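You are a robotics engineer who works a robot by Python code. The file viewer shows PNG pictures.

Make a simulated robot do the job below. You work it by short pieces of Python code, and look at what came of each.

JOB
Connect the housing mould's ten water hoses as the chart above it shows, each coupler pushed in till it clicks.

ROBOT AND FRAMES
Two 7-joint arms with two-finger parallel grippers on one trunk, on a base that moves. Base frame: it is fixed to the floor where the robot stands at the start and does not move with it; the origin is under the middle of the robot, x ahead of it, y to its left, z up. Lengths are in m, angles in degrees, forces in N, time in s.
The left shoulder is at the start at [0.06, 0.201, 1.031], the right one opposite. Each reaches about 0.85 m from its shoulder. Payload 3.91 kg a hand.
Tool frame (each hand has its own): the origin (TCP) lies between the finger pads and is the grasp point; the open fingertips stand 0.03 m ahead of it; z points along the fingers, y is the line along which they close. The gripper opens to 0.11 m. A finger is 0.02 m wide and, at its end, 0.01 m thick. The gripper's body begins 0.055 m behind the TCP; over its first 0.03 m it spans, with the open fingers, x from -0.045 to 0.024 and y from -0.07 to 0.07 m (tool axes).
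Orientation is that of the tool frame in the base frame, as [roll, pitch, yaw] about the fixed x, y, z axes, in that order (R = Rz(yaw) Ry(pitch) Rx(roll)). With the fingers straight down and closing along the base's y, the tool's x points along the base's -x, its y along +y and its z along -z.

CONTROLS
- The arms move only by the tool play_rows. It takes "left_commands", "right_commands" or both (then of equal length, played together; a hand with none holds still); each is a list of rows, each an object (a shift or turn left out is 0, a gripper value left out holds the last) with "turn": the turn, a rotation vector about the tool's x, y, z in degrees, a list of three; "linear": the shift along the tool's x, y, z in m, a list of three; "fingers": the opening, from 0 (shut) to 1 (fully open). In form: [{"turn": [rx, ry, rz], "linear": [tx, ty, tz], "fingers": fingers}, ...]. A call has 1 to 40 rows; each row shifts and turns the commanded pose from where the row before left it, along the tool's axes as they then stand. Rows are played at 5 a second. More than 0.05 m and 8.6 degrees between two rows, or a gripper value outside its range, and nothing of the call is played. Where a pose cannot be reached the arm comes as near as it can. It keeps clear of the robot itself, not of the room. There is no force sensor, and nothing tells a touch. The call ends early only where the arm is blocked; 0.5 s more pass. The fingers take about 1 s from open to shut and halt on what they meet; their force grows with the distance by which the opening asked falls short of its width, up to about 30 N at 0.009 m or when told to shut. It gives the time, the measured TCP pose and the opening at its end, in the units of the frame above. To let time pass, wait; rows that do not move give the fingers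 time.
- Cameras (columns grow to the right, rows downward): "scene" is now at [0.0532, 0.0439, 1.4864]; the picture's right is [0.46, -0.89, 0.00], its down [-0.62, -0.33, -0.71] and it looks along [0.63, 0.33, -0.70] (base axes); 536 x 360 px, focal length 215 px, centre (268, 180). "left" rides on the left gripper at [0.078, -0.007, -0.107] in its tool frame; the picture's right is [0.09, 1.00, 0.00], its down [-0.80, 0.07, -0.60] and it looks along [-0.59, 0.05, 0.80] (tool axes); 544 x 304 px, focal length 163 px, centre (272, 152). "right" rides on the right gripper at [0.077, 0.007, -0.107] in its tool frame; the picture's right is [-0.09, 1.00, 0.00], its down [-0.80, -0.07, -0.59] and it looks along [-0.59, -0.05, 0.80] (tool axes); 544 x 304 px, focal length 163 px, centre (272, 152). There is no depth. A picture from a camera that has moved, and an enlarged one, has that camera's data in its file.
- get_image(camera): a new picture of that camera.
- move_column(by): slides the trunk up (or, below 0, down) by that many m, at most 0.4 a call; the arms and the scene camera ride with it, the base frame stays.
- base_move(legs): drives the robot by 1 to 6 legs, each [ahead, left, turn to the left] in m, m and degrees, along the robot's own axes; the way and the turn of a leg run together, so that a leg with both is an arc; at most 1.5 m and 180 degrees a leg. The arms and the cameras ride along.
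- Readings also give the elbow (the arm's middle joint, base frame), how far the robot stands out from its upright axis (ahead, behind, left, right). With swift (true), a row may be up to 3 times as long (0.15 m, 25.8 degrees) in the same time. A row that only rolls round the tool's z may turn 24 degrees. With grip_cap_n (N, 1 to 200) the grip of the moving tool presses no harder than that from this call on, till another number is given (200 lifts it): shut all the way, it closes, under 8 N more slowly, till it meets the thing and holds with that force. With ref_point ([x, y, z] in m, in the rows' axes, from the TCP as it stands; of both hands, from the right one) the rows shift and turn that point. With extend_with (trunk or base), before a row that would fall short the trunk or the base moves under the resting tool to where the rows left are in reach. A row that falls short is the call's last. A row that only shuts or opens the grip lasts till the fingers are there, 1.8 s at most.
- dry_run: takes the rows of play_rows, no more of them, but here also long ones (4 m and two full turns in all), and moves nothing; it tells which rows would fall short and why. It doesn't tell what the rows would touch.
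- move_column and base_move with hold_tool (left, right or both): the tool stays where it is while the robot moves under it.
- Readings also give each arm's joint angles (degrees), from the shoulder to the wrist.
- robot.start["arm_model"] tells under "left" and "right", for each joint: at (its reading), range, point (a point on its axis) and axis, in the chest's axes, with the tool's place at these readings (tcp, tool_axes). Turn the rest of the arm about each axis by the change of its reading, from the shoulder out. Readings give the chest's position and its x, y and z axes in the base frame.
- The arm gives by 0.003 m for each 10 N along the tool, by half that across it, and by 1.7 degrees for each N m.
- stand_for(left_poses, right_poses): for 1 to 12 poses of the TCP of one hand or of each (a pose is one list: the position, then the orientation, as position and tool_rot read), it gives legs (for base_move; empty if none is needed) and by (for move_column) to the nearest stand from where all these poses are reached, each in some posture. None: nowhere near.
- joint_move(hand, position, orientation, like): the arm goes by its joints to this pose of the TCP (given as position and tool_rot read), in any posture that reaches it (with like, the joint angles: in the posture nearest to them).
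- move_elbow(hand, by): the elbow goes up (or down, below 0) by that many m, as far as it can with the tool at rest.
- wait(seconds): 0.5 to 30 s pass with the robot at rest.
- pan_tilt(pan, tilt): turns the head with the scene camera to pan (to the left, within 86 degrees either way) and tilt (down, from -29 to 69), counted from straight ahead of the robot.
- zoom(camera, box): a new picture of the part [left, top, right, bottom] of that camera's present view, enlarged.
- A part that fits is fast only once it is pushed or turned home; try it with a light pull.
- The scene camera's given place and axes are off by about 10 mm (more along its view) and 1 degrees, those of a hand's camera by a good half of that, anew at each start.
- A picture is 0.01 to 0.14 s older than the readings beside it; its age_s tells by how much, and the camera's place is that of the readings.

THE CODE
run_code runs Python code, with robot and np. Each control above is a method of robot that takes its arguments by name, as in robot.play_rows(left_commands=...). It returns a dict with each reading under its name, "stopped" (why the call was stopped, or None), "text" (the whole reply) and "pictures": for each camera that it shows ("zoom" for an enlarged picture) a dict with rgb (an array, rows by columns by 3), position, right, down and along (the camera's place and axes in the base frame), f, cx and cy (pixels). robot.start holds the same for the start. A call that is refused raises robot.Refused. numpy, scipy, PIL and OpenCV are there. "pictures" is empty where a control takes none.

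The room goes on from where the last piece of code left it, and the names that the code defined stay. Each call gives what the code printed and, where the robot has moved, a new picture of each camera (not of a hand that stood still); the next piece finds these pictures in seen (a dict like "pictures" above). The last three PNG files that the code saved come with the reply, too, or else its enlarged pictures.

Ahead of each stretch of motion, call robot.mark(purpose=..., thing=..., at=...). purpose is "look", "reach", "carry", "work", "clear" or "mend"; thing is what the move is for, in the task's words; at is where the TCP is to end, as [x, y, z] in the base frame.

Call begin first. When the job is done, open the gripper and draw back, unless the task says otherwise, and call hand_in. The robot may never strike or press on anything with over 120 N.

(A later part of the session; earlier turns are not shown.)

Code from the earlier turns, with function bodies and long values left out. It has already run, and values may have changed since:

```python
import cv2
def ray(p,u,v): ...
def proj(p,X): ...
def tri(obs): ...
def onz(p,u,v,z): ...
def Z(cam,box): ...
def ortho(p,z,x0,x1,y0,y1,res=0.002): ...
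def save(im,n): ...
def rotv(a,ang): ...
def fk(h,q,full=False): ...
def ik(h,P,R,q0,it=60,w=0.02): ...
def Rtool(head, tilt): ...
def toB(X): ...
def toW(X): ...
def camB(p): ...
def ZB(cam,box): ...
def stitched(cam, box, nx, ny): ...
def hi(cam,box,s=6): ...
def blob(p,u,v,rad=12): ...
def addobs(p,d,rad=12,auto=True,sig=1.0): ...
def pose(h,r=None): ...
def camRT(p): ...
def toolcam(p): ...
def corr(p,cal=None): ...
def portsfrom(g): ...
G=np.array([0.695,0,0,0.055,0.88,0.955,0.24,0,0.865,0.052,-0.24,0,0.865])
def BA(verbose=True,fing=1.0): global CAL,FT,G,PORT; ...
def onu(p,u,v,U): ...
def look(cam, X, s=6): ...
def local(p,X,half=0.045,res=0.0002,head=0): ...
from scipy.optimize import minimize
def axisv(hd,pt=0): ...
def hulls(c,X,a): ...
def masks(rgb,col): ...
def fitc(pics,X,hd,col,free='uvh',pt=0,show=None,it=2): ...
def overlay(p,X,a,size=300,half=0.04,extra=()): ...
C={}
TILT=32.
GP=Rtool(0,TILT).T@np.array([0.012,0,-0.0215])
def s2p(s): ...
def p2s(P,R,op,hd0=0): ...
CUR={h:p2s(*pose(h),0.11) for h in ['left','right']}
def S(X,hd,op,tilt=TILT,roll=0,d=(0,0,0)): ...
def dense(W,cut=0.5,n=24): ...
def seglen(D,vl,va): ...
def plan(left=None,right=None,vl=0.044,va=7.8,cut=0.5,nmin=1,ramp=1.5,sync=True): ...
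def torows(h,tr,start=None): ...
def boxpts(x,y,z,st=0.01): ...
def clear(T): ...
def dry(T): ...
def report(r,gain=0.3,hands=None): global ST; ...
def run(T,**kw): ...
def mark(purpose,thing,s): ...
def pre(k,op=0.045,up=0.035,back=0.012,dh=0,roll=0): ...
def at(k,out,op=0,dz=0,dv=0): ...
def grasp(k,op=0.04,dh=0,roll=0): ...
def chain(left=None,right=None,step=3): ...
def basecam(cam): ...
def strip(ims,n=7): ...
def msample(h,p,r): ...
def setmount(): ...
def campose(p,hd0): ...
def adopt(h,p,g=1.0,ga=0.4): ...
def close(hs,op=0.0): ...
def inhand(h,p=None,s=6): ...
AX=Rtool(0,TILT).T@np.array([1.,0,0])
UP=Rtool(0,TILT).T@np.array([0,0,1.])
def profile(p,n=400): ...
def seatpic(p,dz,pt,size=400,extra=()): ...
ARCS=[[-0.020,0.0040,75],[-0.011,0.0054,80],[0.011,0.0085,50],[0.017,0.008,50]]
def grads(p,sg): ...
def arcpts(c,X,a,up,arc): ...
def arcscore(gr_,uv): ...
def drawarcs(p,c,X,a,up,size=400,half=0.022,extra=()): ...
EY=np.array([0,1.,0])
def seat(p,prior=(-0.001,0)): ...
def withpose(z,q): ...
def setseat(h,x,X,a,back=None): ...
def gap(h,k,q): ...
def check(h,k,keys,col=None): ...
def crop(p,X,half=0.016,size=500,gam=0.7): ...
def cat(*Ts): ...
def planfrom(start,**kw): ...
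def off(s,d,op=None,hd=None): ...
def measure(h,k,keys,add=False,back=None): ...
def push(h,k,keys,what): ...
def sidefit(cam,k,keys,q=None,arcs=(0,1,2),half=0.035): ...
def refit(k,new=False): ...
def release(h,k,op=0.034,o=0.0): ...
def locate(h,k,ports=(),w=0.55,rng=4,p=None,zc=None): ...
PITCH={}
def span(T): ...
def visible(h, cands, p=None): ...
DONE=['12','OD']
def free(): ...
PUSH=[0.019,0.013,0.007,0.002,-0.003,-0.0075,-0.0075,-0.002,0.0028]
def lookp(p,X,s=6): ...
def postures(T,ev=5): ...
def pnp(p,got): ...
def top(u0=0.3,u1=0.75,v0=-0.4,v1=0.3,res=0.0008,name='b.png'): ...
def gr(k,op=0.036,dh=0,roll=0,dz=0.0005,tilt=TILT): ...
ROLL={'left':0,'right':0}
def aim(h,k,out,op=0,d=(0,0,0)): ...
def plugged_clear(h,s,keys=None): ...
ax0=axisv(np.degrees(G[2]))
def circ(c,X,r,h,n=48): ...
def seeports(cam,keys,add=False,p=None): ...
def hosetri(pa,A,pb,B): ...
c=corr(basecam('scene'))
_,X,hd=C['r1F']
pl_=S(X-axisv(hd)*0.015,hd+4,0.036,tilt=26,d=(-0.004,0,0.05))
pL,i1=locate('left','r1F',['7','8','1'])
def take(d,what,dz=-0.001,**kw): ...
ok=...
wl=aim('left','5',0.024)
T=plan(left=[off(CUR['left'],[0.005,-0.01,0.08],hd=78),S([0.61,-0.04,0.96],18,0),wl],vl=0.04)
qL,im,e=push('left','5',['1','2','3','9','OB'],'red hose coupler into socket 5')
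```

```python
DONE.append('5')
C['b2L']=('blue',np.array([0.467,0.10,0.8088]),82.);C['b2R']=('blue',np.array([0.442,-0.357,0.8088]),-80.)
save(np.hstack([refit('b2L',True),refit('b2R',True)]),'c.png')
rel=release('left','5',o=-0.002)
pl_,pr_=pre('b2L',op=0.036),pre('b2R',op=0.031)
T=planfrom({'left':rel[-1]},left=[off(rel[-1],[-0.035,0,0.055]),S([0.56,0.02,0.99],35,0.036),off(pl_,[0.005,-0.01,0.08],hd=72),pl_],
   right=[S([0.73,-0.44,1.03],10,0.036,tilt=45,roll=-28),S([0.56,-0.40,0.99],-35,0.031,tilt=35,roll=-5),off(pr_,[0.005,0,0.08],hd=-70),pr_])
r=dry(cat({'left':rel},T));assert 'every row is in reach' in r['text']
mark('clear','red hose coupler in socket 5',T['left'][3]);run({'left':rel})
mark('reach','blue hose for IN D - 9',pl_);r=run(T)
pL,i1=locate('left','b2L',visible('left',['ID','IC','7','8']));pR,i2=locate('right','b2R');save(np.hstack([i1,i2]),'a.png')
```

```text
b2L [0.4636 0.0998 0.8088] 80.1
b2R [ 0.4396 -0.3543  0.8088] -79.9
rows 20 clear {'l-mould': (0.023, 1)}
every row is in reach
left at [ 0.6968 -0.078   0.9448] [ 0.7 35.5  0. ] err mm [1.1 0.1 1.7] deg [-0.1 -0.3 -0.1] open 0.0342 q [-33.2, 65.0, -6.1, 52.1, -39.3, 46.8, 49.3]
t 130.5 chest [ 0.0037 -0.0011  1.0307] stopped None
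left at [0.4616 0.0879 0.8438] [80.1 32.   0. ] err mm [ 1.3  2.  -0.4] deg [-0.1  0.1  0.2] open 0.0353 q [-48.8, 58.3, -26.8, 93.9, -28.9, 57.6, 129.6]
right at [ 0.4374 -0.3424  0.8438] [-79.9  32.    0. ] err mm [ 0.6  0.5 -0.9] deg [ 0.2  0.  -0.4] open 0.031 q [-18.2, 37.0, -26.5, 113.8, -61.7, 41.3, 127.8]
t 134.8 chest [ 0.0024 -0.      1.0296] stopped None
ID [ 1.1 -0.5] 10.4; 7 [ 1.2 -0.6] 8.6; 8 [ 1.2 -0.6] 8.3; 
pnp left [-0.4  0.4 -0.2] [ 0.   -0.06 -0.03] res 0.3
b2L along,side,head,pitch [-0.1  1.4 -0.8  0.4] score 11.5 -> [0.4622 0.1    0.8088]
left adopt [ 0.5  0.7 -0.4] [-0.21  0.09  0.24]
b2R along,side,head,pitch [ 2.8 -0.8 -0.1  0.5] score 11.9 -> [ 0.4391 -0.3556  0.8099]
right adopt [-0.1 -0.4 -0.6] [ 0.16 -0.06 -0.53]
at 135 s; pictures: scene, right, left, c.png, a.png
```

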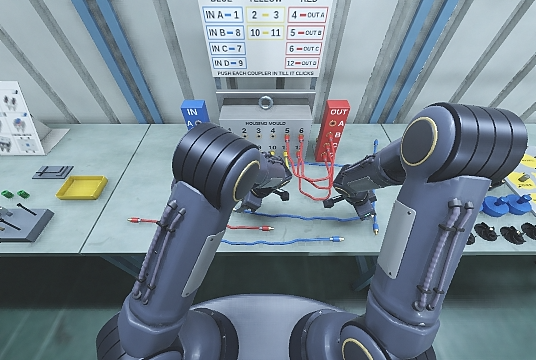

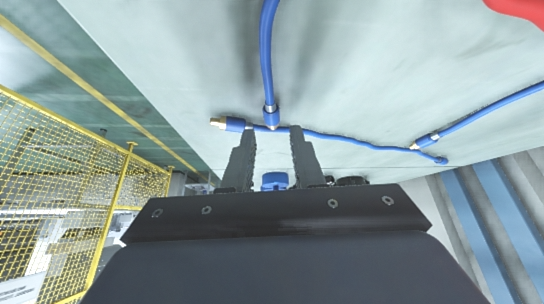

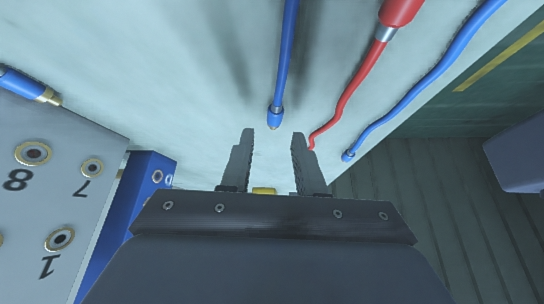

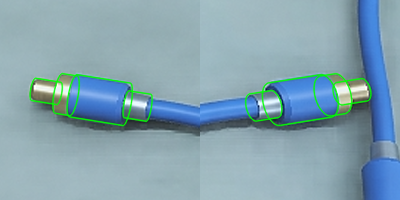

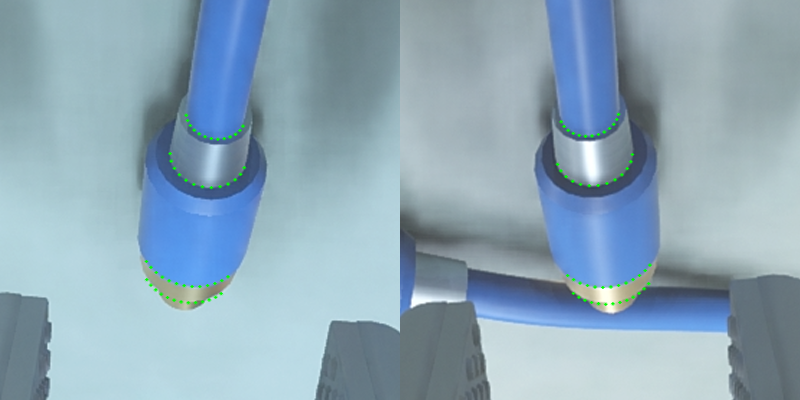

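```python
ok=take({'left':'b2L','right':'b2R'},'blue hose for IN D - 9',dz=-0.001,right=dict(op=0.03));assert ok
ROLL={'left':0,'right':0};wl,wr=aim('left','ID',0.024),aim('right','9',0.024)
T=plan(left=[off(CUR['left'],[0,0.03,0.09],hd=76),S([0.49,0.25,0.93],45,0),S([0.61,0.25,0.87],8,0),wl],right=[off(CUR['right'],[0,0.045,0.09],hd=-76),S([0.46,0.0,0.93],-45,0),S([0.61,0.032,0.885],-6,0),wr])
r=dry(T);print(span(T));assert 'every row is in reach' in r['text']
print([plugged_clear('right',s) for s in T['right']])
mark('carry','blue hose couplers to IN D and socket 9',wl);r=run(T)
qL,HL,im=measure('left','ID',['ID']+visible('left',['7','8','1','2','9','10','3']));save(im,'a.png')
qR,HR,im=measure('right','9',['9']+visible('right',['7','8','1','11','12','OD','OC','6']));save(im,'b.png')
```

```text
right at [ 0.4391 -0.3556  0.8089] [-80.  32.   0.] err mm [0.9 1.5 1.7] deg [ 0.1 -0.1  0. ] open 0.0153 q [-14.9, 42.1, -27.2, 113.4, -66.9, 35.9, 133.4]
left at [0.4622 0.1    0.8078] [79.3 32.   0. ] err mm [0.4 1.8 2. ] deg [-0.1 -0.2  0.1] open 0.0152 q [-47.3, 62.0, -27.4, 95.6, -29.9, 51.6, 131.1]
t 136.7 chest [ 0.0023 -0.      1.0315] stopped None
left seat [0.4  0.03 0.07 0.15]
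right seat [-0.04  0.33  0.06  0.3 ]
rows 16 clear {'l-mould': (0.047, 15), 'l-IN': (0.045, 15), 'r-mould': (0.044, 15), 'hands': (0.003, 9)}
every row is in reach
[0.415 0.409 0.392 0.369 0.344 0.319 0.294 0.269 0.245 0.228 0.219 0.216 0.215 0.215 0.217 0.218]
[{}, {}, {}, {}, {}, {}, {}, {}, {}, {}, {}, {}, {}, {}, {'10': 0.024}, {'10': 0.021}]
left at [0.6676 0.2474 0.8466] [ 0.7 32.   0. ] err mm [-0.1 -0.9 -0.2] deg [-0.1 -0.2 -0.1] open 0.0152 q [5.0, 47.3, 1.4, 83.1, -47.6, 21.6, 31.0]
right at [0.6701 0.0298 0.8611] [ 0.7 31.7  0. ] err mm [ 0.5 -0.7  2.2] deg [-0.2  0.   0.3] open 0.0153 q [-21.5, 63.1, 5.9, 68.0, -58.8, 39.6, 61.0]
t 141.1 chest [0.0038 0.0008 1.0305] stopped None
ID [ 0.5 -0.1] 7.3; 7 [ 0.9 -0.4] 8.4; 8 [ 0.9 -0.5] 8.4; 9 [ 0.8 -0.6] 8.1; 10 [ 3.1 -3.1] 0.9; 3 [ 0.8 -0.6] 8.4; 
pnp left [-0.1  0.3  0.1] [ 0.09 -0.18 -0.18] res 8.1
drop 10
pnp left [-0.6  0.2 -0.2] [ 0.    0.   -0.08] res 0.5
seat [0.29 0.23 0.09 0.27]
left adopt [ 1.4 -3.   0.3] [-0.19 -0.09 -0.1 ]
left ID sleeve vs home mm (in,left,up) [-22.7  -3.    0.2] ang [-0.2 -0.1 -0.1]
9 [ 0.9 -0. ] 6.0; 7 [ 0.6 -0.2] 8.6; 11 [ 1.5 -0. ] 4.5; 12 [1.8 0. ] 4.2; OD [ 2.7 -0. ] 4.5; OC [ 3.  -0.4] 4.8; 
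pnp right [-0.5  0.  -0.8] [-0.02 -0.13  0.03] res 0.3
seat [-0.09  0.39  0.03  0.02]
right adopt [ 0.7 -0.6  1.4] [-0.29  0.06  0.3 ]
right 9 sleeve vs home mm (in,left,up) [-23.3  -0.7   1.3] ang [-0.3 -0.3  0.3]
at 141 s; pictures: scene, right, left, seat.png, a.png, b.png
```

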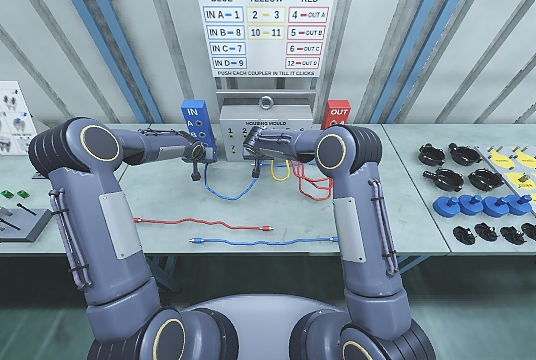

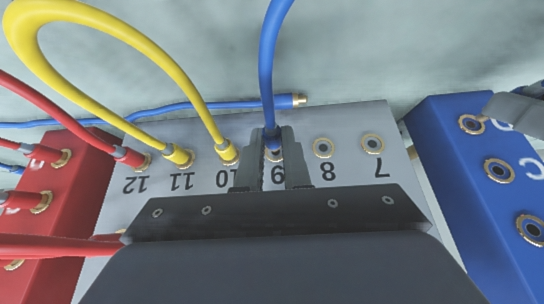

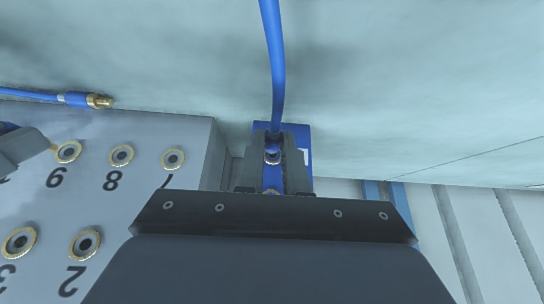

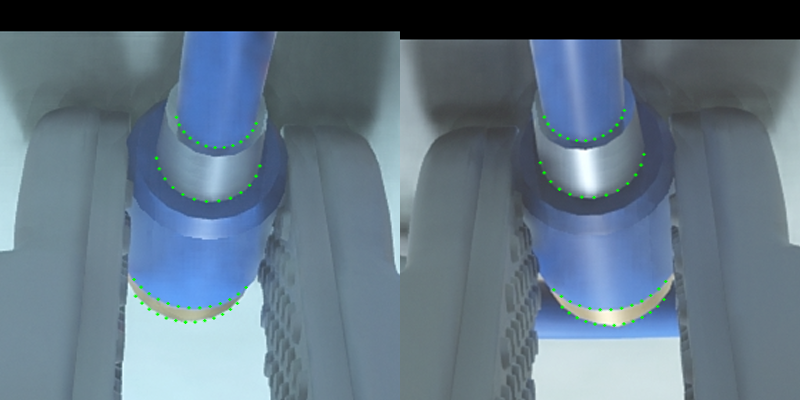

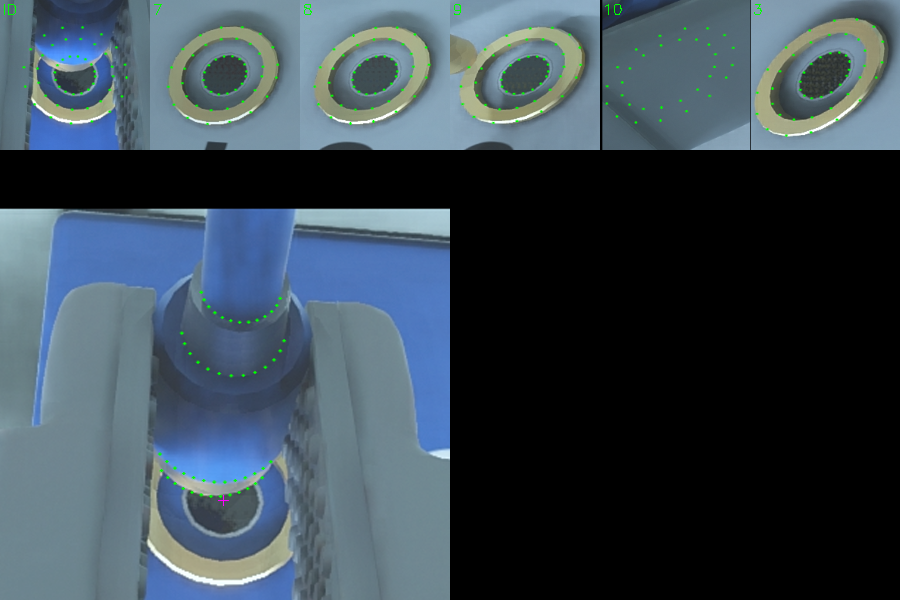

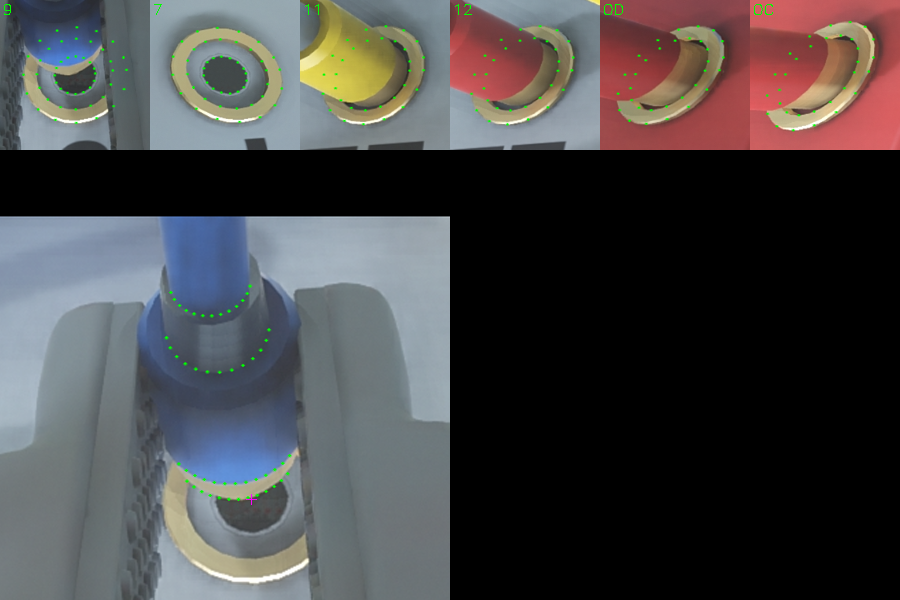

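```python
def sidefit(cam,k,q,half=0.03,arcs=(0,1,2,3)):
    z=withpose(lookp(q,PORT[k]-[0.018,0,0],6),q);c=corr(z);gs=grads(z,1.0);g2=grads(z,2.0)
    yaw=np.degrees(G[2]);up=c['position']-PORT[k]
    def XA(x):a=axisv(yaw+x[2],x[1]);return PORT[k]+ax0*0.004-a*(0.021+x[0]/1000),a
    def f(x,g):X,a=XA(x);return -sum(arcscore(g,arcpts(c,X,a,up,ARCS[i])) for i in arcs)
    b=min((f([o,pt,dy],g2),o,pt,dy) for o in np.arange(-2,6,0.5) for pt in np.arange(-4,5,1.0) for dy in np.arange(-4,4.1,1))
    x0=np.array(b[1:]);s=minimize(f,x0,args=(gs,),method='Nelder-Mead',options=dict(initial_simplex=np.vstack([x0,x0+np.eye(3)*0.4]),xatol=0.02,fatol=1e-3))
    X,a=XA(s.x);print(k,'out,pitch,yaw',s.x.round(1),'score',round(-s.fun,1))
    im=drawarcs(z,c,X,a,up,400,half);cv2.putText(im,'%s %.1f'%(k,s.x[0]),(4,20),0,0.7,(0,255,0),2);return im
save(strip([sidefit('right',k,qR) for k in ['10','11','12']],3),'c.png')
def push2(d,what):
    h0=next(iter(d));mark('work',what,aim(h0,d[h0][0],0))
    r=run({h:np.array([aim(h,k,o) for o in PUSH]) for h,(k,_) in d.items()});ims=[];Q={}
    for h,(k,keys) in d.items():
        q,H,im,e=check(h,k,keys);Q[h]=(q,e);ims.append(crop(withpose(H,q),PORT[k],size=400))
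    save(np.hstack(ims),'a.png');return Q
PUSH=[0.020,0.014,0.007,0.002,-0.003,-0.0075,-0.0075,-0.002,0.002]
Q=push2({'left':('ID',['7','8','3','2']),'right':('9',['7','8','11','12','OD'])},'blue hose couplers into IN D and socket 9')
```

```text
10 out,pitch,yaw [-1.5  2.6 -2.6] score 12.6
11 out,pitch,yaw [-1.2  0.8  2.5] score 12.5
12 out,pitch,yaw [-0.3  1.4 -0.9] score 11.5
left at [0.6897 0.2476 0.8467] [ 0.7 31.8  0. ] err mm [1.7 2.6 0.5] deg [-0.2  0.  -0.2] open 0.0152 q [6.8, 50.1, 4.1, 77.1, -45.7, 24.6, 27.1]
right at [0.6921 0.03   0.8612] [ 0.7 31.6  0. ] err mm [2.9 1.2 0.8] deg [ 0.3  0.1 -0.3] open 0.0153 q [-19.4, 66.6, 9.2, 60.9, -59.1, 42.8, 56.4]
t 143.2 chest [0.005  0.002  1.0303] stopped None
7 [ 1.9 -1.7] 8.7; 8 [ 2.  -1.8] 8.3; 3 [-5. -5.] 0.0; 2 [ 2.3 -2.2] 8.0; 
pnp left [-2.   1.  -0.5] [ 0.06  0.11 -0.46] res 27.0
drop 3
pnp left [-1.2  1.4 -0.5] [-0.08 -0.07 -0.05] res 0.4
seat [ 0.26  1.17  0.09 -0.07]
left ID sleeve vs home mm (in,left,up) [ 0.3 -0.1 -0.2] ang [-0.3 -0.1 -0.2]
7 [ 0.2 -0.2] 8.6; 8 [ 0.2 -0.1] 8.7; 11 [0.9 0.3] 4.4; 12 [1.2 0.4] 4.2; OD [2.3 0.6] 4.7; 
pnp right [ 0.1 -0.  -0.5] [ 0.01 -0.15  0.11] res 0.4
seat [-0.14  1.21  0.    0.02]
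right 9 sleeve vs home mm (in,left,up) [ 0.3  0.  -0.2] ang [ 0.2 -0.3 -0.3]
at 143 s; pictures: scene, right, left, c.png, a.png
```

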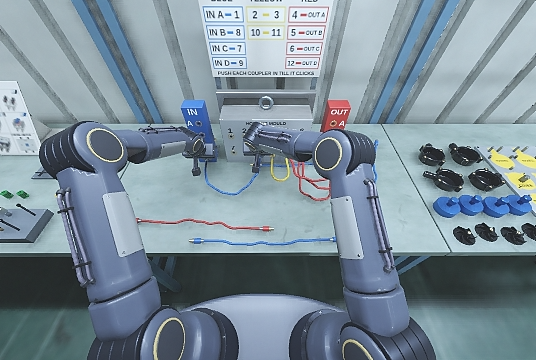

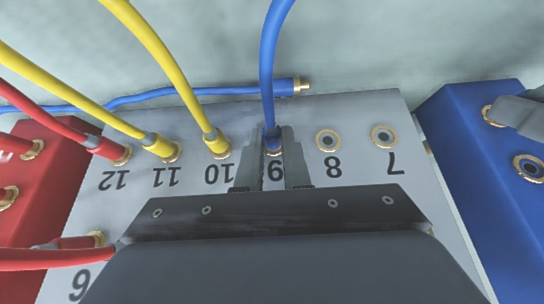

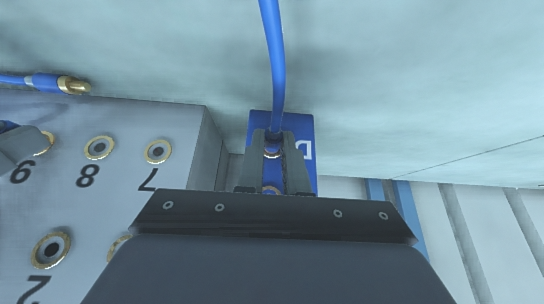

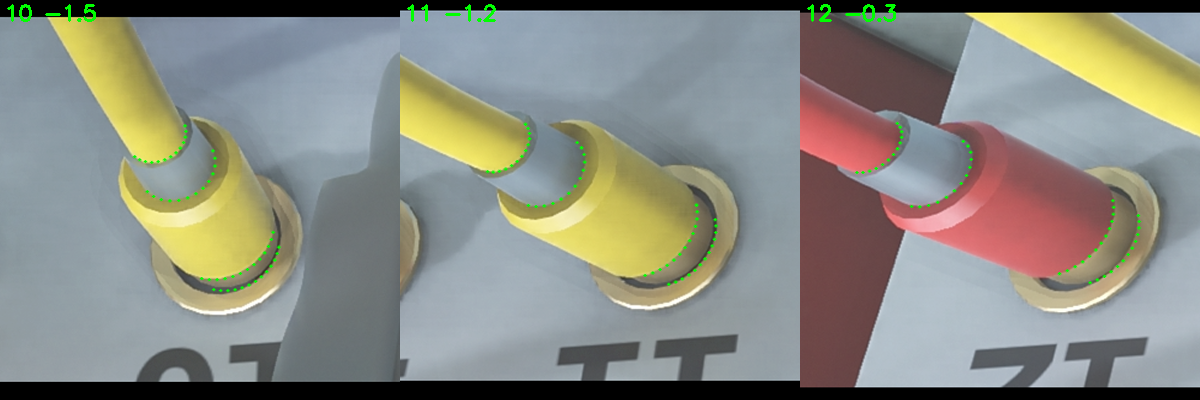

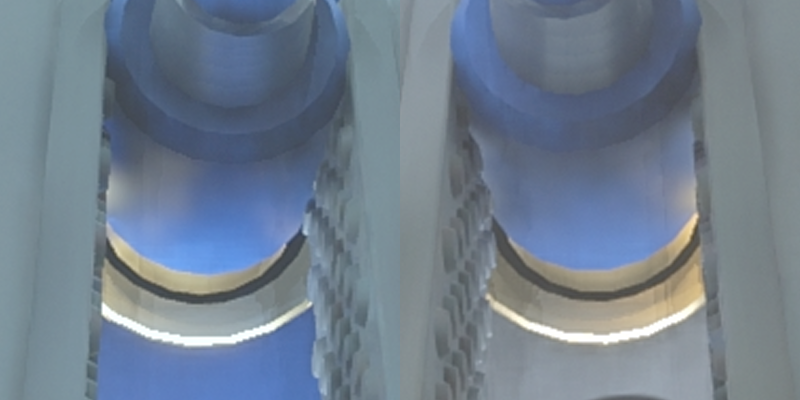

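```python
DONE+=['ID','9']
save(np.hstack([refit('b3L',True),refit('b3R')]),'c.png')
def safe(T,m=0.013,hands=0.02):
    r=dry(T);cl=clear(T)
    assert 'every row is in reach' in r['text'],'reach'
    assert all(v[0]>=(hands if k=='hands' else m) for k,v in cl.items()),'clearance'
rl,rr=release('left','ID',o=0),release('right','9',o=0)
pl_,pr_=pre('b3L',op=0.036),pre('b3R',op=0.036)
T=planfrom({'left':rl[-1],'right':rr[-1]},left=[off(rl[-1],[-0.035,0,0.06]),S([0.50,0.29,0.95],45,0.036),off(pl_,[0.01,0,0.07],hd=82),pl_],
   right=[off(rr[-1],[-0.035,0,0.06]),S([0.49,-0.08,0.97],-35,0.036),off(pr_,[0.01,0,0.07],hd=-78),pr_])
safe(cat({'left':rl,'right':rr},T,{'left':np.array([gr('b3L',dz=-0.002)]),'right':np.array([gr('b3R',dz=-0.002)])}))
mark('clear','blue hose couplers in IN D and socket 9',T['left'][3]);run({'left':rl,'right':rr})
mark('reach','blue hose for IN C - 7',pl_);r=run(T)
pL,i1=locate('left','b3L');pR,i2=locate('right','b3R');save(np.hstack([i1,i2]),'a.png')
```

```text
b3L [0.3478 0.2241 0.8088] 91.4
b3R [ 0.3557 -0.231   0.8088] -89.0
rows 19 clear {'l-table': (0.046, 18), 'l-mould': (0.022, 0), 'l-IN': (0.021, 1), 'r-table': (0.046, 18), 'r-mould': (0.019, 0)}
every row is in reach
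left at [0.6917 0.2477 0.8467] [ 0.7 31.8  0. ] err mm [-1.   3.6  0. ] deg [-0.1  0.  -0.2] open 0.0338 q [7.0, 50.2, 4.3, 76.9, -45.6, 24.7, 26.8]
right at [0.6941 0.0301 0.8612] [ 0.7 31.6  0. ] err mm [-0.5  1.7 -0. ] deg [ 0.4  0.1 -0.3] open 0.034 q [-19.4, 66.7, 9.2, 60.7, -59.0, 42.8, 56.3]
t 144.1 chest [0.0026 0.0014 1.0306] stopped None
left at [0.3481 0.2121 0.8438] [91.4 32.   0. ] err mm [ 0.9  1.9 -0. ] deg [ 0.1 -0.1  0.2] open 0.0352 q [-38.6, 40.2, -22.2, 123.5, -46.6, 50.1, 150.8]
right at [ 0.3555 -0.219   0.8438] [-89.  32.   0.] err mm [1.4 1.1 0. ] deg [ 0.2  0.1 -0.1] open 0.0352 q [-32.5, 38.8, -16.0, 123.2, -52.4, 52.5, 152.3]
t 148.5 chest [ 0.0025 -0.0004  1.0313] stopped None
b3L along,side,head,pitch [ 1.   1.6 -0.7  0.3] score 11.0 -> [0.3462 0.2245 0.8092]
left adopt [ 0.3  1.7 -0.1] [-0.12 -0.15  0.08]
b3R along,side,head,pitch [ 0.7 -0.1  0.2  0.1] score 11.2 -> [ 0.3557 -0.2313  0.8091]
right adopt [1.6 1.  0.6] [ 0.21  0.09 -0.17]
at 149 s; pictures: scene, right, left, c.png, a.png
```

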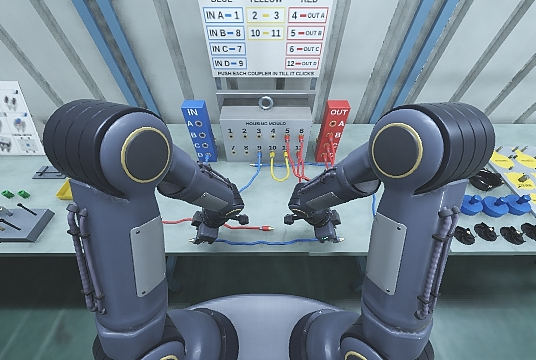

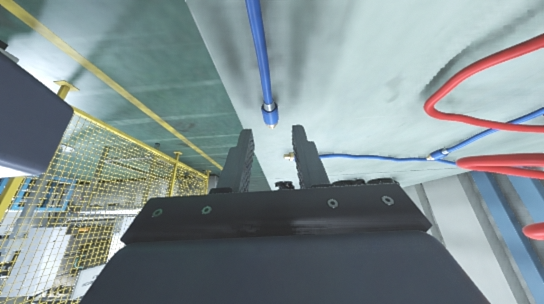

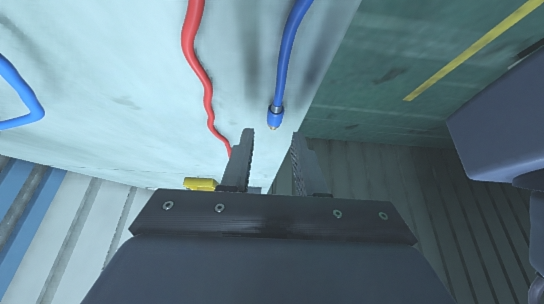

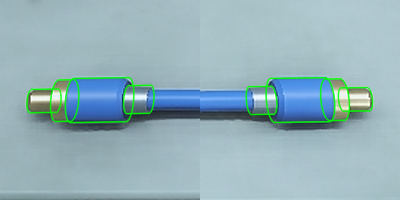

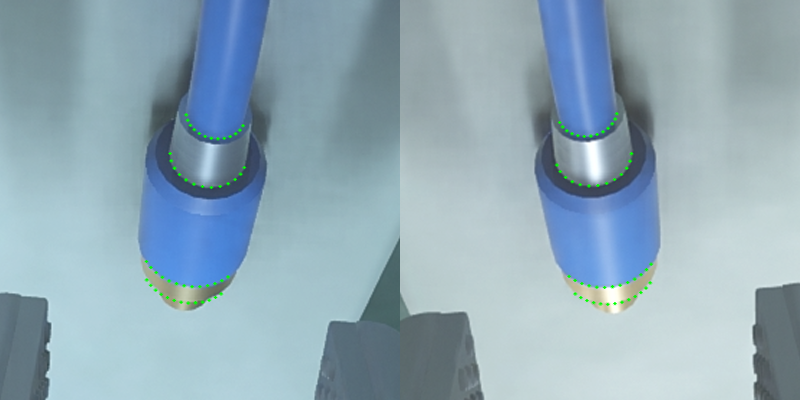

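```python
ok=take({'left':'b3L','right':'b3R'},'blue hose for IN C - 7',dz=-0.001);assert ok
wl=aim('left','IC',0.024);wr=S([0.635,0.05,0.915],0.65,0)
T=plan(left=[off(CUR['left'],[0.02,0.01,0.11],hd=84),S([0.50,0.25,0.96],35,0),S([0.61,0.25,0.92],5,0),wl],right=[off(CUR['right'],[0.02,0.02,0.11],hd=-82),S([0.49,-0.06,0.96],-33,0),S([0.58,0.03,0.93],-4,0),wr])
print(span(T));safe(T)
print([plugged_clear('right',s) for s in T['right']])
mark('carry','blue hose coupler to IN C',wl);r=run(T)
qL,HL,im=measure('left','IC',['IC']+visible('left',['7','8','1','2','3']));save(im,'a.png')
```

```text
right at [ 0.3557 -0.2313  0.8081] [-88.7  32.    0. ] err mm [-0.7  2.   0.7] deg [-0.   0.1 -0. ] open 0.0152 q [-29.8, 44.3, -17.6, 124.0, -57.7, 46.4, 157.3]
left at [0.3462 0.2245 0.8082] [90.7 32.   0. ] err mm [ 0.3 -0.7  1.6] deg [0.2 0.  0.2] open 0.0151 q [-37.1, 46.2, -24.3, 124.6, -50.4, 42.8, 154.7]
t 150.2 chest [0.0027 0.0013 1.0307] stopped None
left seat [ 0.3   0.04  0.09 -0.25]
right seat [ 0.37 -0.42  0.07  0.11]
[0.415 0.411 0.4   0.381 0.362 0.343 0.325 0.307 0.29  0.272 0.255 0.237 0.219 0.205 0.201]
rows 15 clear {'l-mould': (0.046, 14), 'l-IN': (0.045, 14), 'hands': (0.048, 6)}
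every row is in reach
[{}, {}, {}, {}, {}, {}, {}, {}, {}, {}, {}, {}, {}, {}, {}]
left at [0.6677 0.2474 0.8995] [ 0.7 32.   0. ] err mm [-0.6  1.   0.9] deg [ 0.2 -0.1 -0.4] open 0.015 q [4.6, 41.6, 3.5, 82.4, -41.6, 27.7, 25.0]
right at [0.635 0.05  0.915] [ 0.6 32.   0. ] err mm [ 0.4 -0.6 -0.6] deg [-0.  -0.3 -0.2] open 0.0151 q [-25.4, 56.2, 8.3, 73.4, -58.9, 45.1, 63.8]
t 154.4 chest [0.0034 0.0009 1.0308] stopped None
IC [ 1.5 -0. ] 7.2; 7 [ 1.5 -0.4] 8.5; 8 [ 1.3 -0.5] 8.5; 2 [ 1.4 -0.2] 8.2; 3 [ 1.1 -0.3] 8.5; 
pnp left [-1.5  0.1  0.3] [-0.02 -0.01 -0.05] res 0.6
seat [0.2  0.21 0.14 0.08]
left adopt [-0.5  0.3  0.3] [ 0.11  0.03 -0.34]
left IC sleeve vs home mm (in,left,up) [-24.5   0.3   0.3] ang [ 0.1 -0.  -0.3]
at 154 s; pictures: scene, right, left, seat.png, a.png
```

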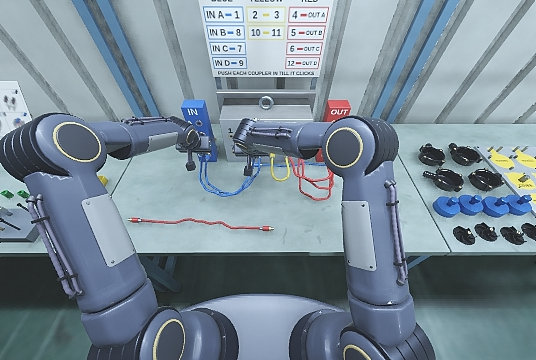

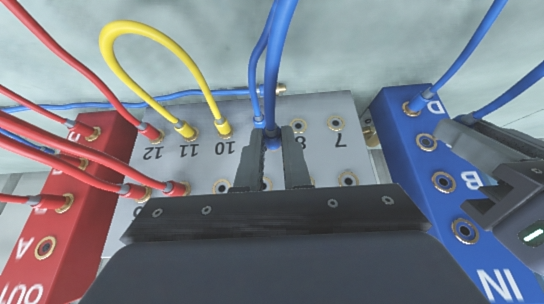

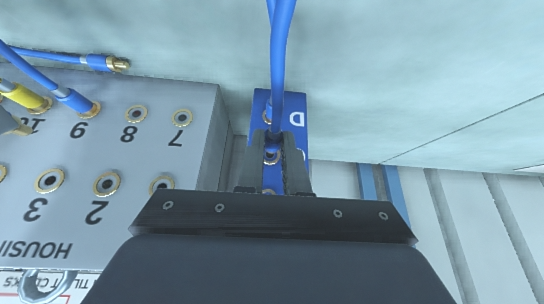

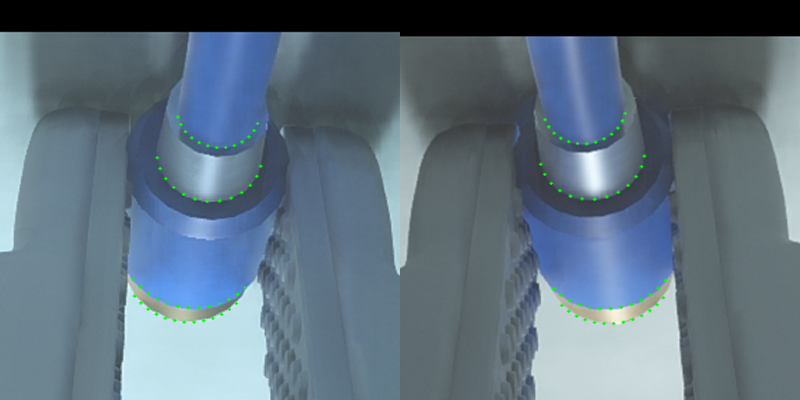

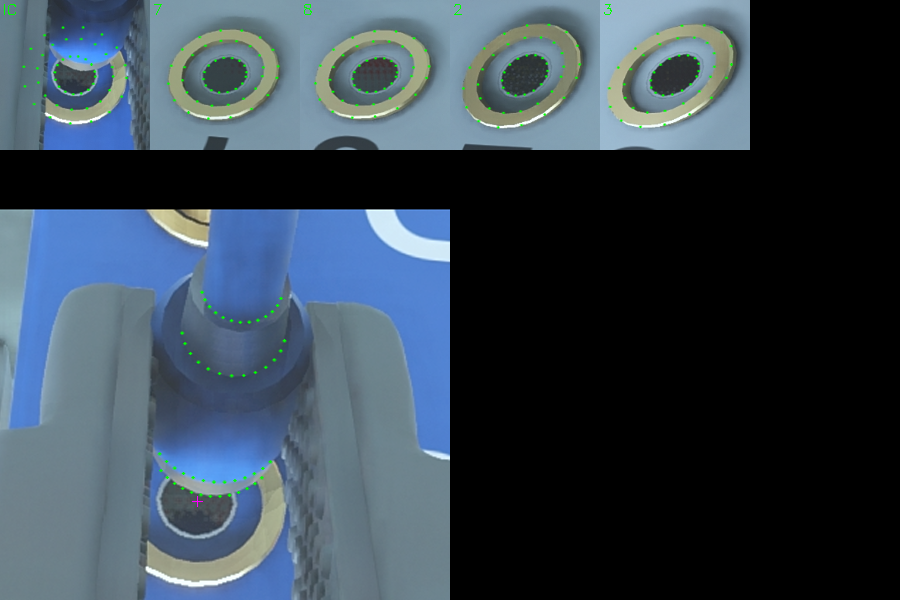

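```python
Q=push2({'left':('IC',['7','8','2','3'])},'blue hose coupler into IN C')
e=Q['left'][1][0];assert e>-0.001
DONE.append('IC')
save(np.hstack([refit('r4L',True),refit('r4R',True)]),'c.png')
qR,HR,im=measure('right','7',visible('right',['7','8','ID','IB','IA','10','11','12','OA']))
rl=release('left','IC',o=-e+0.0004);pl_=pre('r4L',op=0.036);wr=aim('right','7',0.024)
T=planfrom({'left':rl[-1]},left=[off(rl[-1],[-0.035,0.003,0.06]),S([0.55,0.42,0.96],35,0.036),off(pl_,[0.01,0,0.07],hd=76),pl_],
  right=[off(CUR['right'],[0,0.005,0]),off(wr,[-0.025,-0.03,0.035]),off(wr,[-0.012,0,0.003]),wr])
safe(cat({'left':rl},T,{'right':np.array([aim('right','7',-0.008)])}));print([plugged_clear('right',s) for s in T['right']])
mark('clear','blue hose coupler in IN C',T['left'][3]);run({'left':rl})
mark('carry','blue hose coupler to socket 7',wr);r=run(T)
qR,HR,im=measure('right','7',['7']+visible('right',['8','9','ID','IC','IB','10','11','4','3']));save(im,'b.png')
```

```text
left at [0.6897 0.2476 0.8996] [ 0.7 31.8  0. ] err mm [2.7 1.7 0.5] deg [ 0.3 -0.1  0.2] open 0.015 q [4.7, 45.3, 4.6, 75.6, -40.4, 30.8, 22.6]
t 156.4 chest [0.0044 0.0017 1.0317] stopped None
7 [ 1.2 -1.1] 8.7; 8 [ 1.5 -1. ] 8.5; 2 [ 1.7 -1.4] 8.6; 3 [ 2.  -1.3] 7.9; 
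pnp left [-0.6  0.9 -0.6] [-0.06 -0.06 -0.03] res 0.2
seat [ 0.14  0.96  0.16 -0.18]
left IC sleeve vs home mm (in,left,up) [ 0.6 -0.3 -0.3] ang [ 0.3 -0.1  0.1]
r4L [0.4209 0.4562 0.8088] 85.4
r4R [0.3927 0.0014 0.8088] -92.5
7 [-0.4 -0.7] 8.8; ID [-0.7 -0.5] 4.7; IB [-0.9 -0.8] 10.1; IA [-4.5  1.7] 3.0; 11 [ 0.7 -0.6] 4.4; 12 [ 1.1 -0.6] 4.2; OA [ 2.7 -2. ] 9.9; 
pnp right [ 0.5 -0.3 -1.3] [-0.23 -0.08 -0.07] res 9.2
drop IA
pnp right [ 0.4  0.5 -1.2] [-0.08 -0.11 -0.01] res 0.4
seat [  2.7  -14.79  -0.06  -0.36]
right adopt [ 0.3 -1.5 -0.7] [-0.08 -0.23 -0.29]
right 7 sleeve vs home mm (in,left,up) [-57.4 -88.8  55.3] ang [-0.1 -0.2 -0.3]
rows 17 clear {'l-mould': (0.022, 1), 'l-IN': (0.021, 1), 'r-mould': (0.037, 16), 'r-IN': (0.038, 16)}
every row is in reach
[{}, {}, {}, {}, {}, {}, {}, {}, {}, {}, {}, {}, {}, {}]
left at [0.6919 0.2476 0.8996] [ 0.7 31.8  0. ] err mm [0.7 0.2 2. ] deg [-0.2  0.1  0.2] open 0.0341 q [5.1, 45.4, 5.1, 75.4, -40.1, 31.1, 21.7]
t 157.2 chest [0.0033 0.0017 1.0315] stopped None
left at [0.4199 0.4443 0.8438] [85.4 32.   0. ] err mm [1.6 1.9 0. ] deg [ 0.   0.1 -0.2] open 0.036 q [-6.7, 33.4, -31.2, 111.1, -63.2, 35.6, 120.0]
right at [0.6682 0.1377 0.8587] [ 0.7 46.8  0. ] err mm [-1.1  0.3  1. ] deg [0.2 0.1 0. ] open 0.0151 q [-37.3, 72.7, -3.4, 64.0, -77.0, 36.2, 90.6]
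t 160.5 chest [0.003  0.0022 1.0314] stopped None
7 [-1.4  1.1] 4.2; 9 [ 1.9 -0.1] 4.6; ID [-0.2  0. ] 5.4; IC [-0.3 -0.5] 5.1; 10 [ 2.4 -0.1] 4.1; 11 [2.7 0.1] 3.6; 
pnp right [-0.1  0.  -1.7] [-0.   -0.14  0.03] res 6.5
drop 7
pnp right [-0.7  0.1 -1.7] [-0.   -0.03  0.04] res 0.5
seat [ 0.34 -0.29  0.06 -0.08]
right adopt [-1.1 -0.1  0.9] [ 0.02  0.13 -0.1 ]
right 7 sleeve vs home mm (in,left,up) [-25.7   0.1  -1.2] ang [ 0.  14.9 -0.1]
at 160 s; pictures: scene, right, left, a.png, c.png, b.png
```

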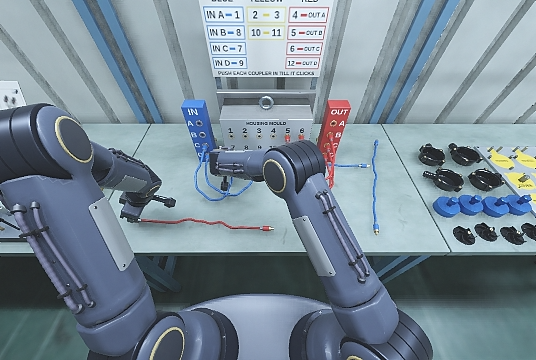

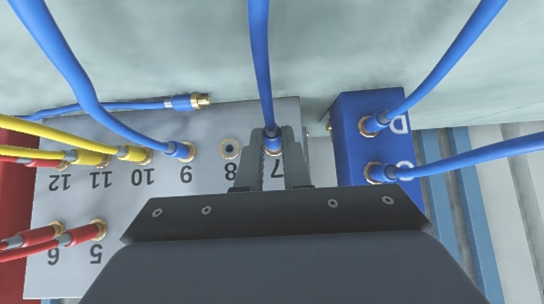

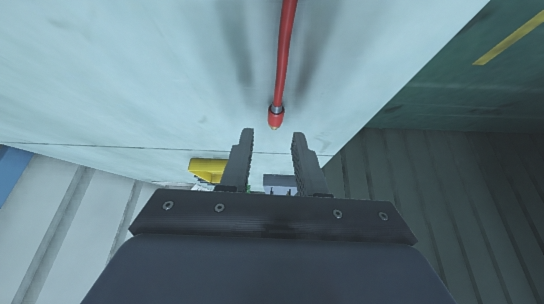

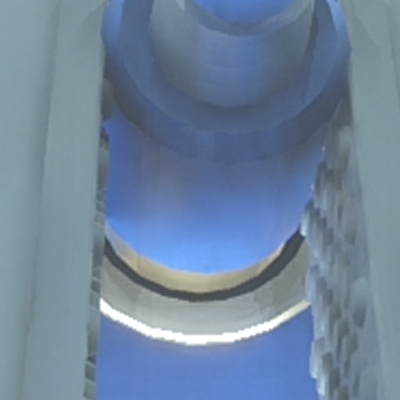

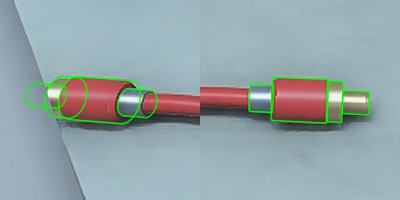

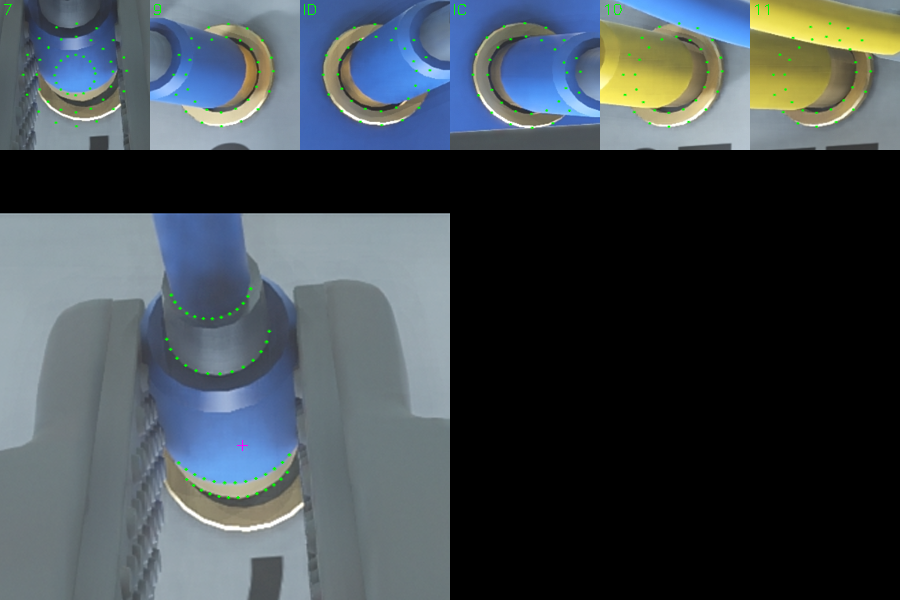

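```python
save(strip([sidefit('right',k,qR) for k in ['9','10','11','ID','IC','5']],3),'c.png')
_seat=seat
LAST={}
def seat(p,fresh=False):
    h=p['cam'];c=corr(toolcam(p));gr_=grads(p,p['f']/163/4)
    def XA(x):
        a=AX*np.cos(np.radians(x[1]))+UP*np.sin(np.radians(x[1]))+EY*np.radians(x[3]);return GP+UP*x[0]/1000+EY*x[2]/1000,a/np.linalg.norm(a)
    def sc(x):
        X,a=XA(x);return -sum(arcscore(gr_,arcpts(c,X,a,UP,arc)) for arc in ARCS)+0.01*x[3]**2+0.1*x[2]**2
    if fresh or h not in LAST:D,Pt=np.arange(-6,4.1,0.3),np.arange(-11,11.1,1.0)
    else:D,Pt=LAST[h][0]+np.arange(-1.5,1.6,0.25),LAST[h][1]+np.arange(-4,4.1,0.8)
    g=sorted((sc([dz,pt,0,0]),dz,pt) for dz in D for pt in Pt)
    x0=np.array([g[0][1],g[0][2],0,0]);s=minimize(sc,x0,method='Nelder-Mead',options=dict(initial_simplex=np.vstack([x0,x0+np.diag([.3,1,.3,1])]),xatol=0.01,fatol=1e-4))
    LAST[h]=s.x;X,a=XA(s.x);return s.x,X,a,drawarcs(p,c,X,a,UP)
_take=take
def take(d,what,**kw):
    for h in d:LAST.pop(h,None)
    return _take(d,what,**kw)
wr=aim('right','7',0.022);T=plan(right=[wr],nmin=3);safe(T)
mark('carry','blue hose coupler to socket 7',wr);r=run(T)
qR,HR,im=measure('right','7',['7']+visible('right',['8','9','ID','IC','IB','10','11','4','3']));save(im,'b.png')
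```

```text
9 out,pitch,yaw [-1.5  1.4  1.3] score 12.5
10 out,pitch,yaw [-0.2  1.4 -3.1] score 11.0
11 out,pitch,yaw [-0.4  0.1  1.7] score 11.5
ID out,pitch,yaw [-0.2  0.8 -0.3] score 12.2
IC out,pitch,yaw [-1.6  0.2 -1.7] score 11.4
5 out,pitch,yaw [-0.4 -0.3  0. ] score 10.8
rows 4 clear {'r-mould': (0.044, 3), 'r-IN': (0.045, 3)}
every row is in reach
right at [0.6707 0.1376 0.8608] [ 0.7 32.3  0. ] err mm [-0.6  2.  -0.9] deg [ 0.1 -0.2  0.3] open 0.0151 q [-29.3, 75.9, 11.1, 48.9, -59.4, 50.3, 61.7]
t 161.8 chest [0.0032 0.002  1.0314] stopped None
7 [0.3 1.1] 6.8; 9 [-1.8 -0.6] 4.1; ID [-0.7  1.2] 5.1; 10 [1.8 1.4] 4.2; 11 [2.2 1.4] 4.3; 
pnp right [ 0.3 -0.9 -1.4] [ 0.05 -0.11  0.06] res 9.5
drop 9
pnp right [-0.2 -1.  -1.6] [ 0.06 -0.05  0.08] res 0.2
seat [ 0.35 -0.12  0.04 -0.1 ]
right adopt [-0.5  0.8 -1. ] [ 0.03 -0.13  0.09]
right 7 sleeve vs home mm (in,left,up) [-22.4   0.8  -1. ] ang [0.  0.2 0.1]
at 162 s; pictures: scene, right, c.png, b.png
```

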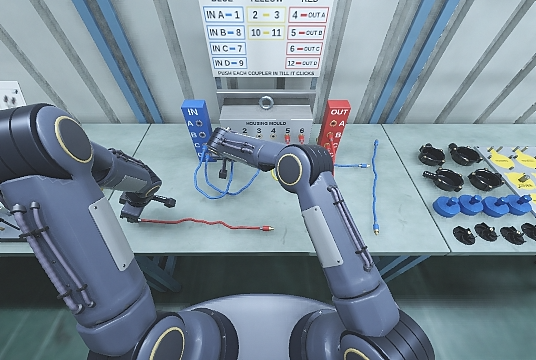

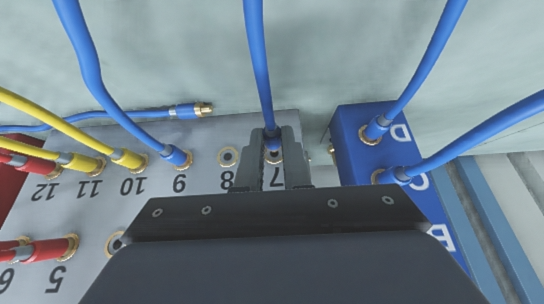

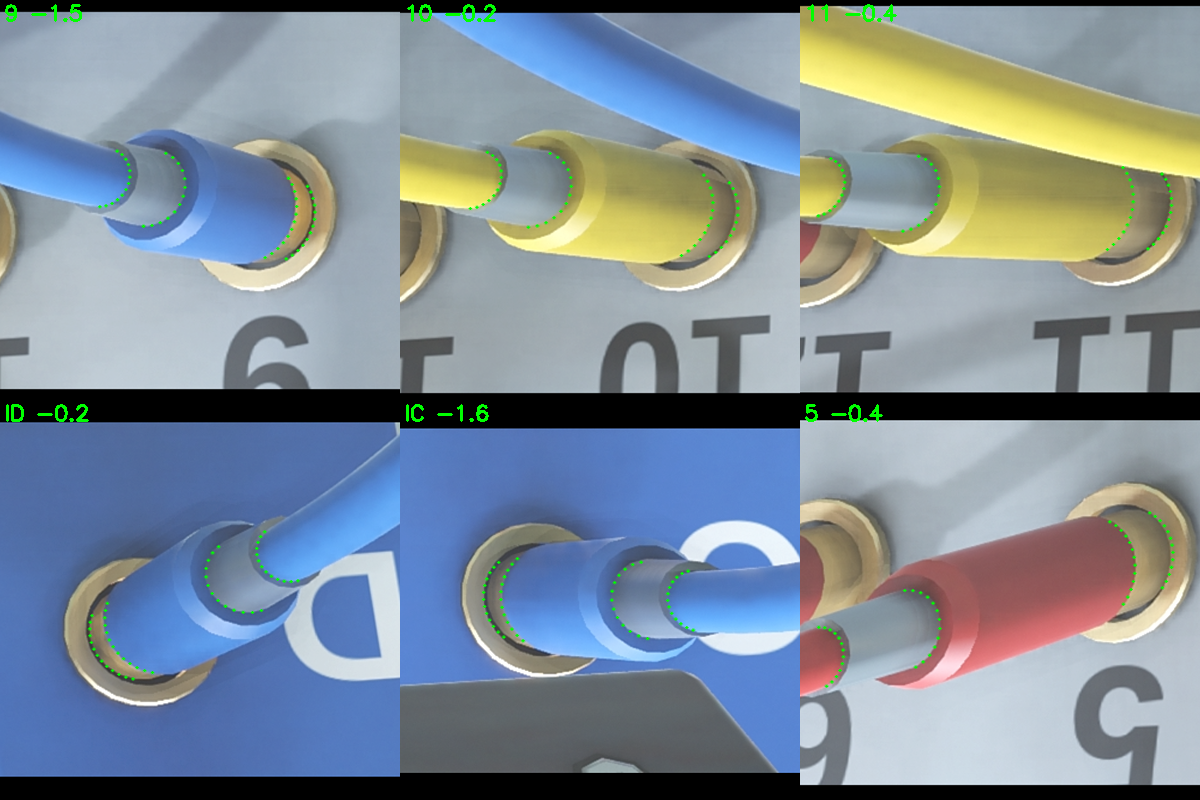

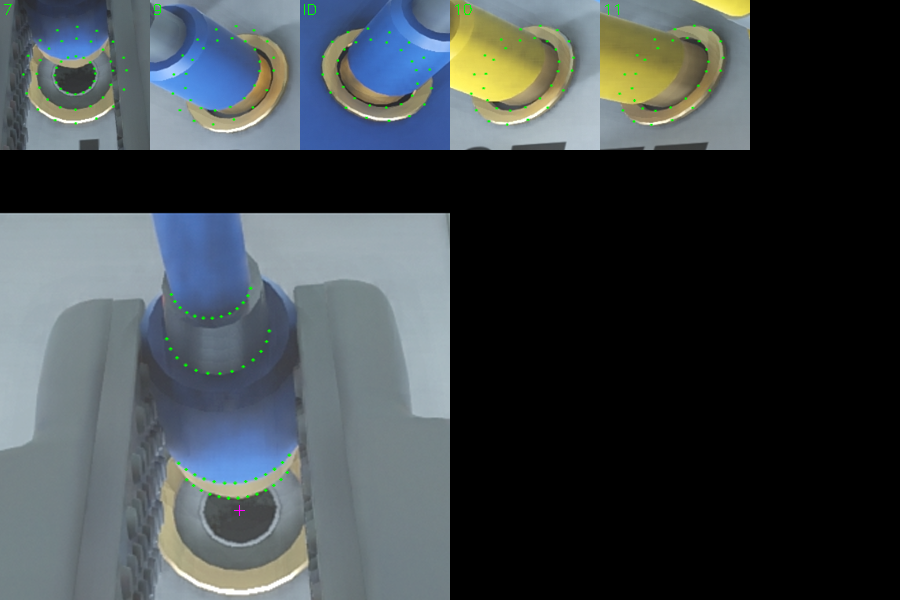

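```python
PUSH0=list(PUSH);PUSH[0]=0.018
Q=push2({'right':('7',['8','ID','10','11','5'])},'blue hose coupler into socket 7');PUSH=list(PUSH0)
e=Q['right'][1][0];assert e>-0.001
DONE.append('7')
rr=release('right','7',o=-e+0.0004);pr_=pre('r4R',op=0.036)
T=planfrom({'right':rr[-1]},right=[off(rr[-1],[-0.035,0,0.065]),S([0.50,0.05,0.98],-40,0.036),off(pr_,[0.01,0,0.07],hd=-82),pr_])
safe(cat({'right':rr},T,{'right':np.array([gr('r4R',dz=-0.002)])}))
mark('clear','blue hose coupler in socket 7',T['right'][3]);run({'right':rr})
mark('reach','red hose for 4 - OUT A',pr_);r=run(T)
pL,i1=locate('left','r4L');pR,i2=locate('right','r4R');save(np.hstack([i1,i2]),'b.png')
```

```text
right at [0.6907 0.1378 0.8608] [ 0.7 32.1  0. ] err mm [ 2.2  0.9 -0.3] deg [ 0.1 -0.   0.3] open 0.0151 q [-28.6, 79.3, 12.2, 40.9, -57.6, 52.4, 56.2]
t 164.0 chest [0.0035 0.0022 1.0314] stopped None
8 [0.6 1.4] 8.7; ID [-0.2  1.2] 5.0; 10 [1.3 1.8] 4.1; 11 [1.6 1.9] 4.2; 5 [2.1 1.5] 4.0; 
pnp right [-0.2 -1.3 -0.8] [ 0.03 -0.05  0.15] res 0.4
seat [ 0.32  0.38  0.06 -0.12]
right 7 sleeve vs home mm (in,left,up) [-0.8  0.1  0.1] ang [0.1 0.3 0.2]
rows 18 clear {'r-table': (0.046, 17), 'r-mould': (0.023, 1), 'r-IN': (0.025, 1)}
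every row is in reach
right at [0.6915 0.1378 0.8608] [ 0.7 32.1  0. ] err mm [ 1.1  0.8 -0.4] deg [ 0.2 -0.   0.2] open 0.0344 q [-28.6, 79.4, 12.2, 40.7, -57.5, 52.6, 56.0]
t 165.0 chest [0.003  0.0022 1.0314] stopped None
right at [0.3932 0.0134 0.8438] [-92.5  32.    0. ] err mm [-0.4  0.9  0.7] deg [-0.2  0.   0.1] open 0.0352 q [-45.7, 61.9, -3.4, 86.5, -32.4, 75.3, 157.1]
t 168.5 chest [0.0046 0.0016 1.0304] stopped None
r4L along,side,head,pitch [-0.5  3.   1.3 -0.7] score 11.5 -> [0.4178 0.4563 0.8086]
left adopt [-0.8  1.4 -1.5] [-0.12  0.05 -0.18]
r4R along,side,head,pitch [ 4.9 -1.7  1.1  1. ] score 11.4 -> [ 0.391  -0.0007  0.8107]
right adopt [ 0.1 -0.6  1.9] [0.01 0.05 0.03]
at 168 s; pictures: scene, right, a.png, b.png
```

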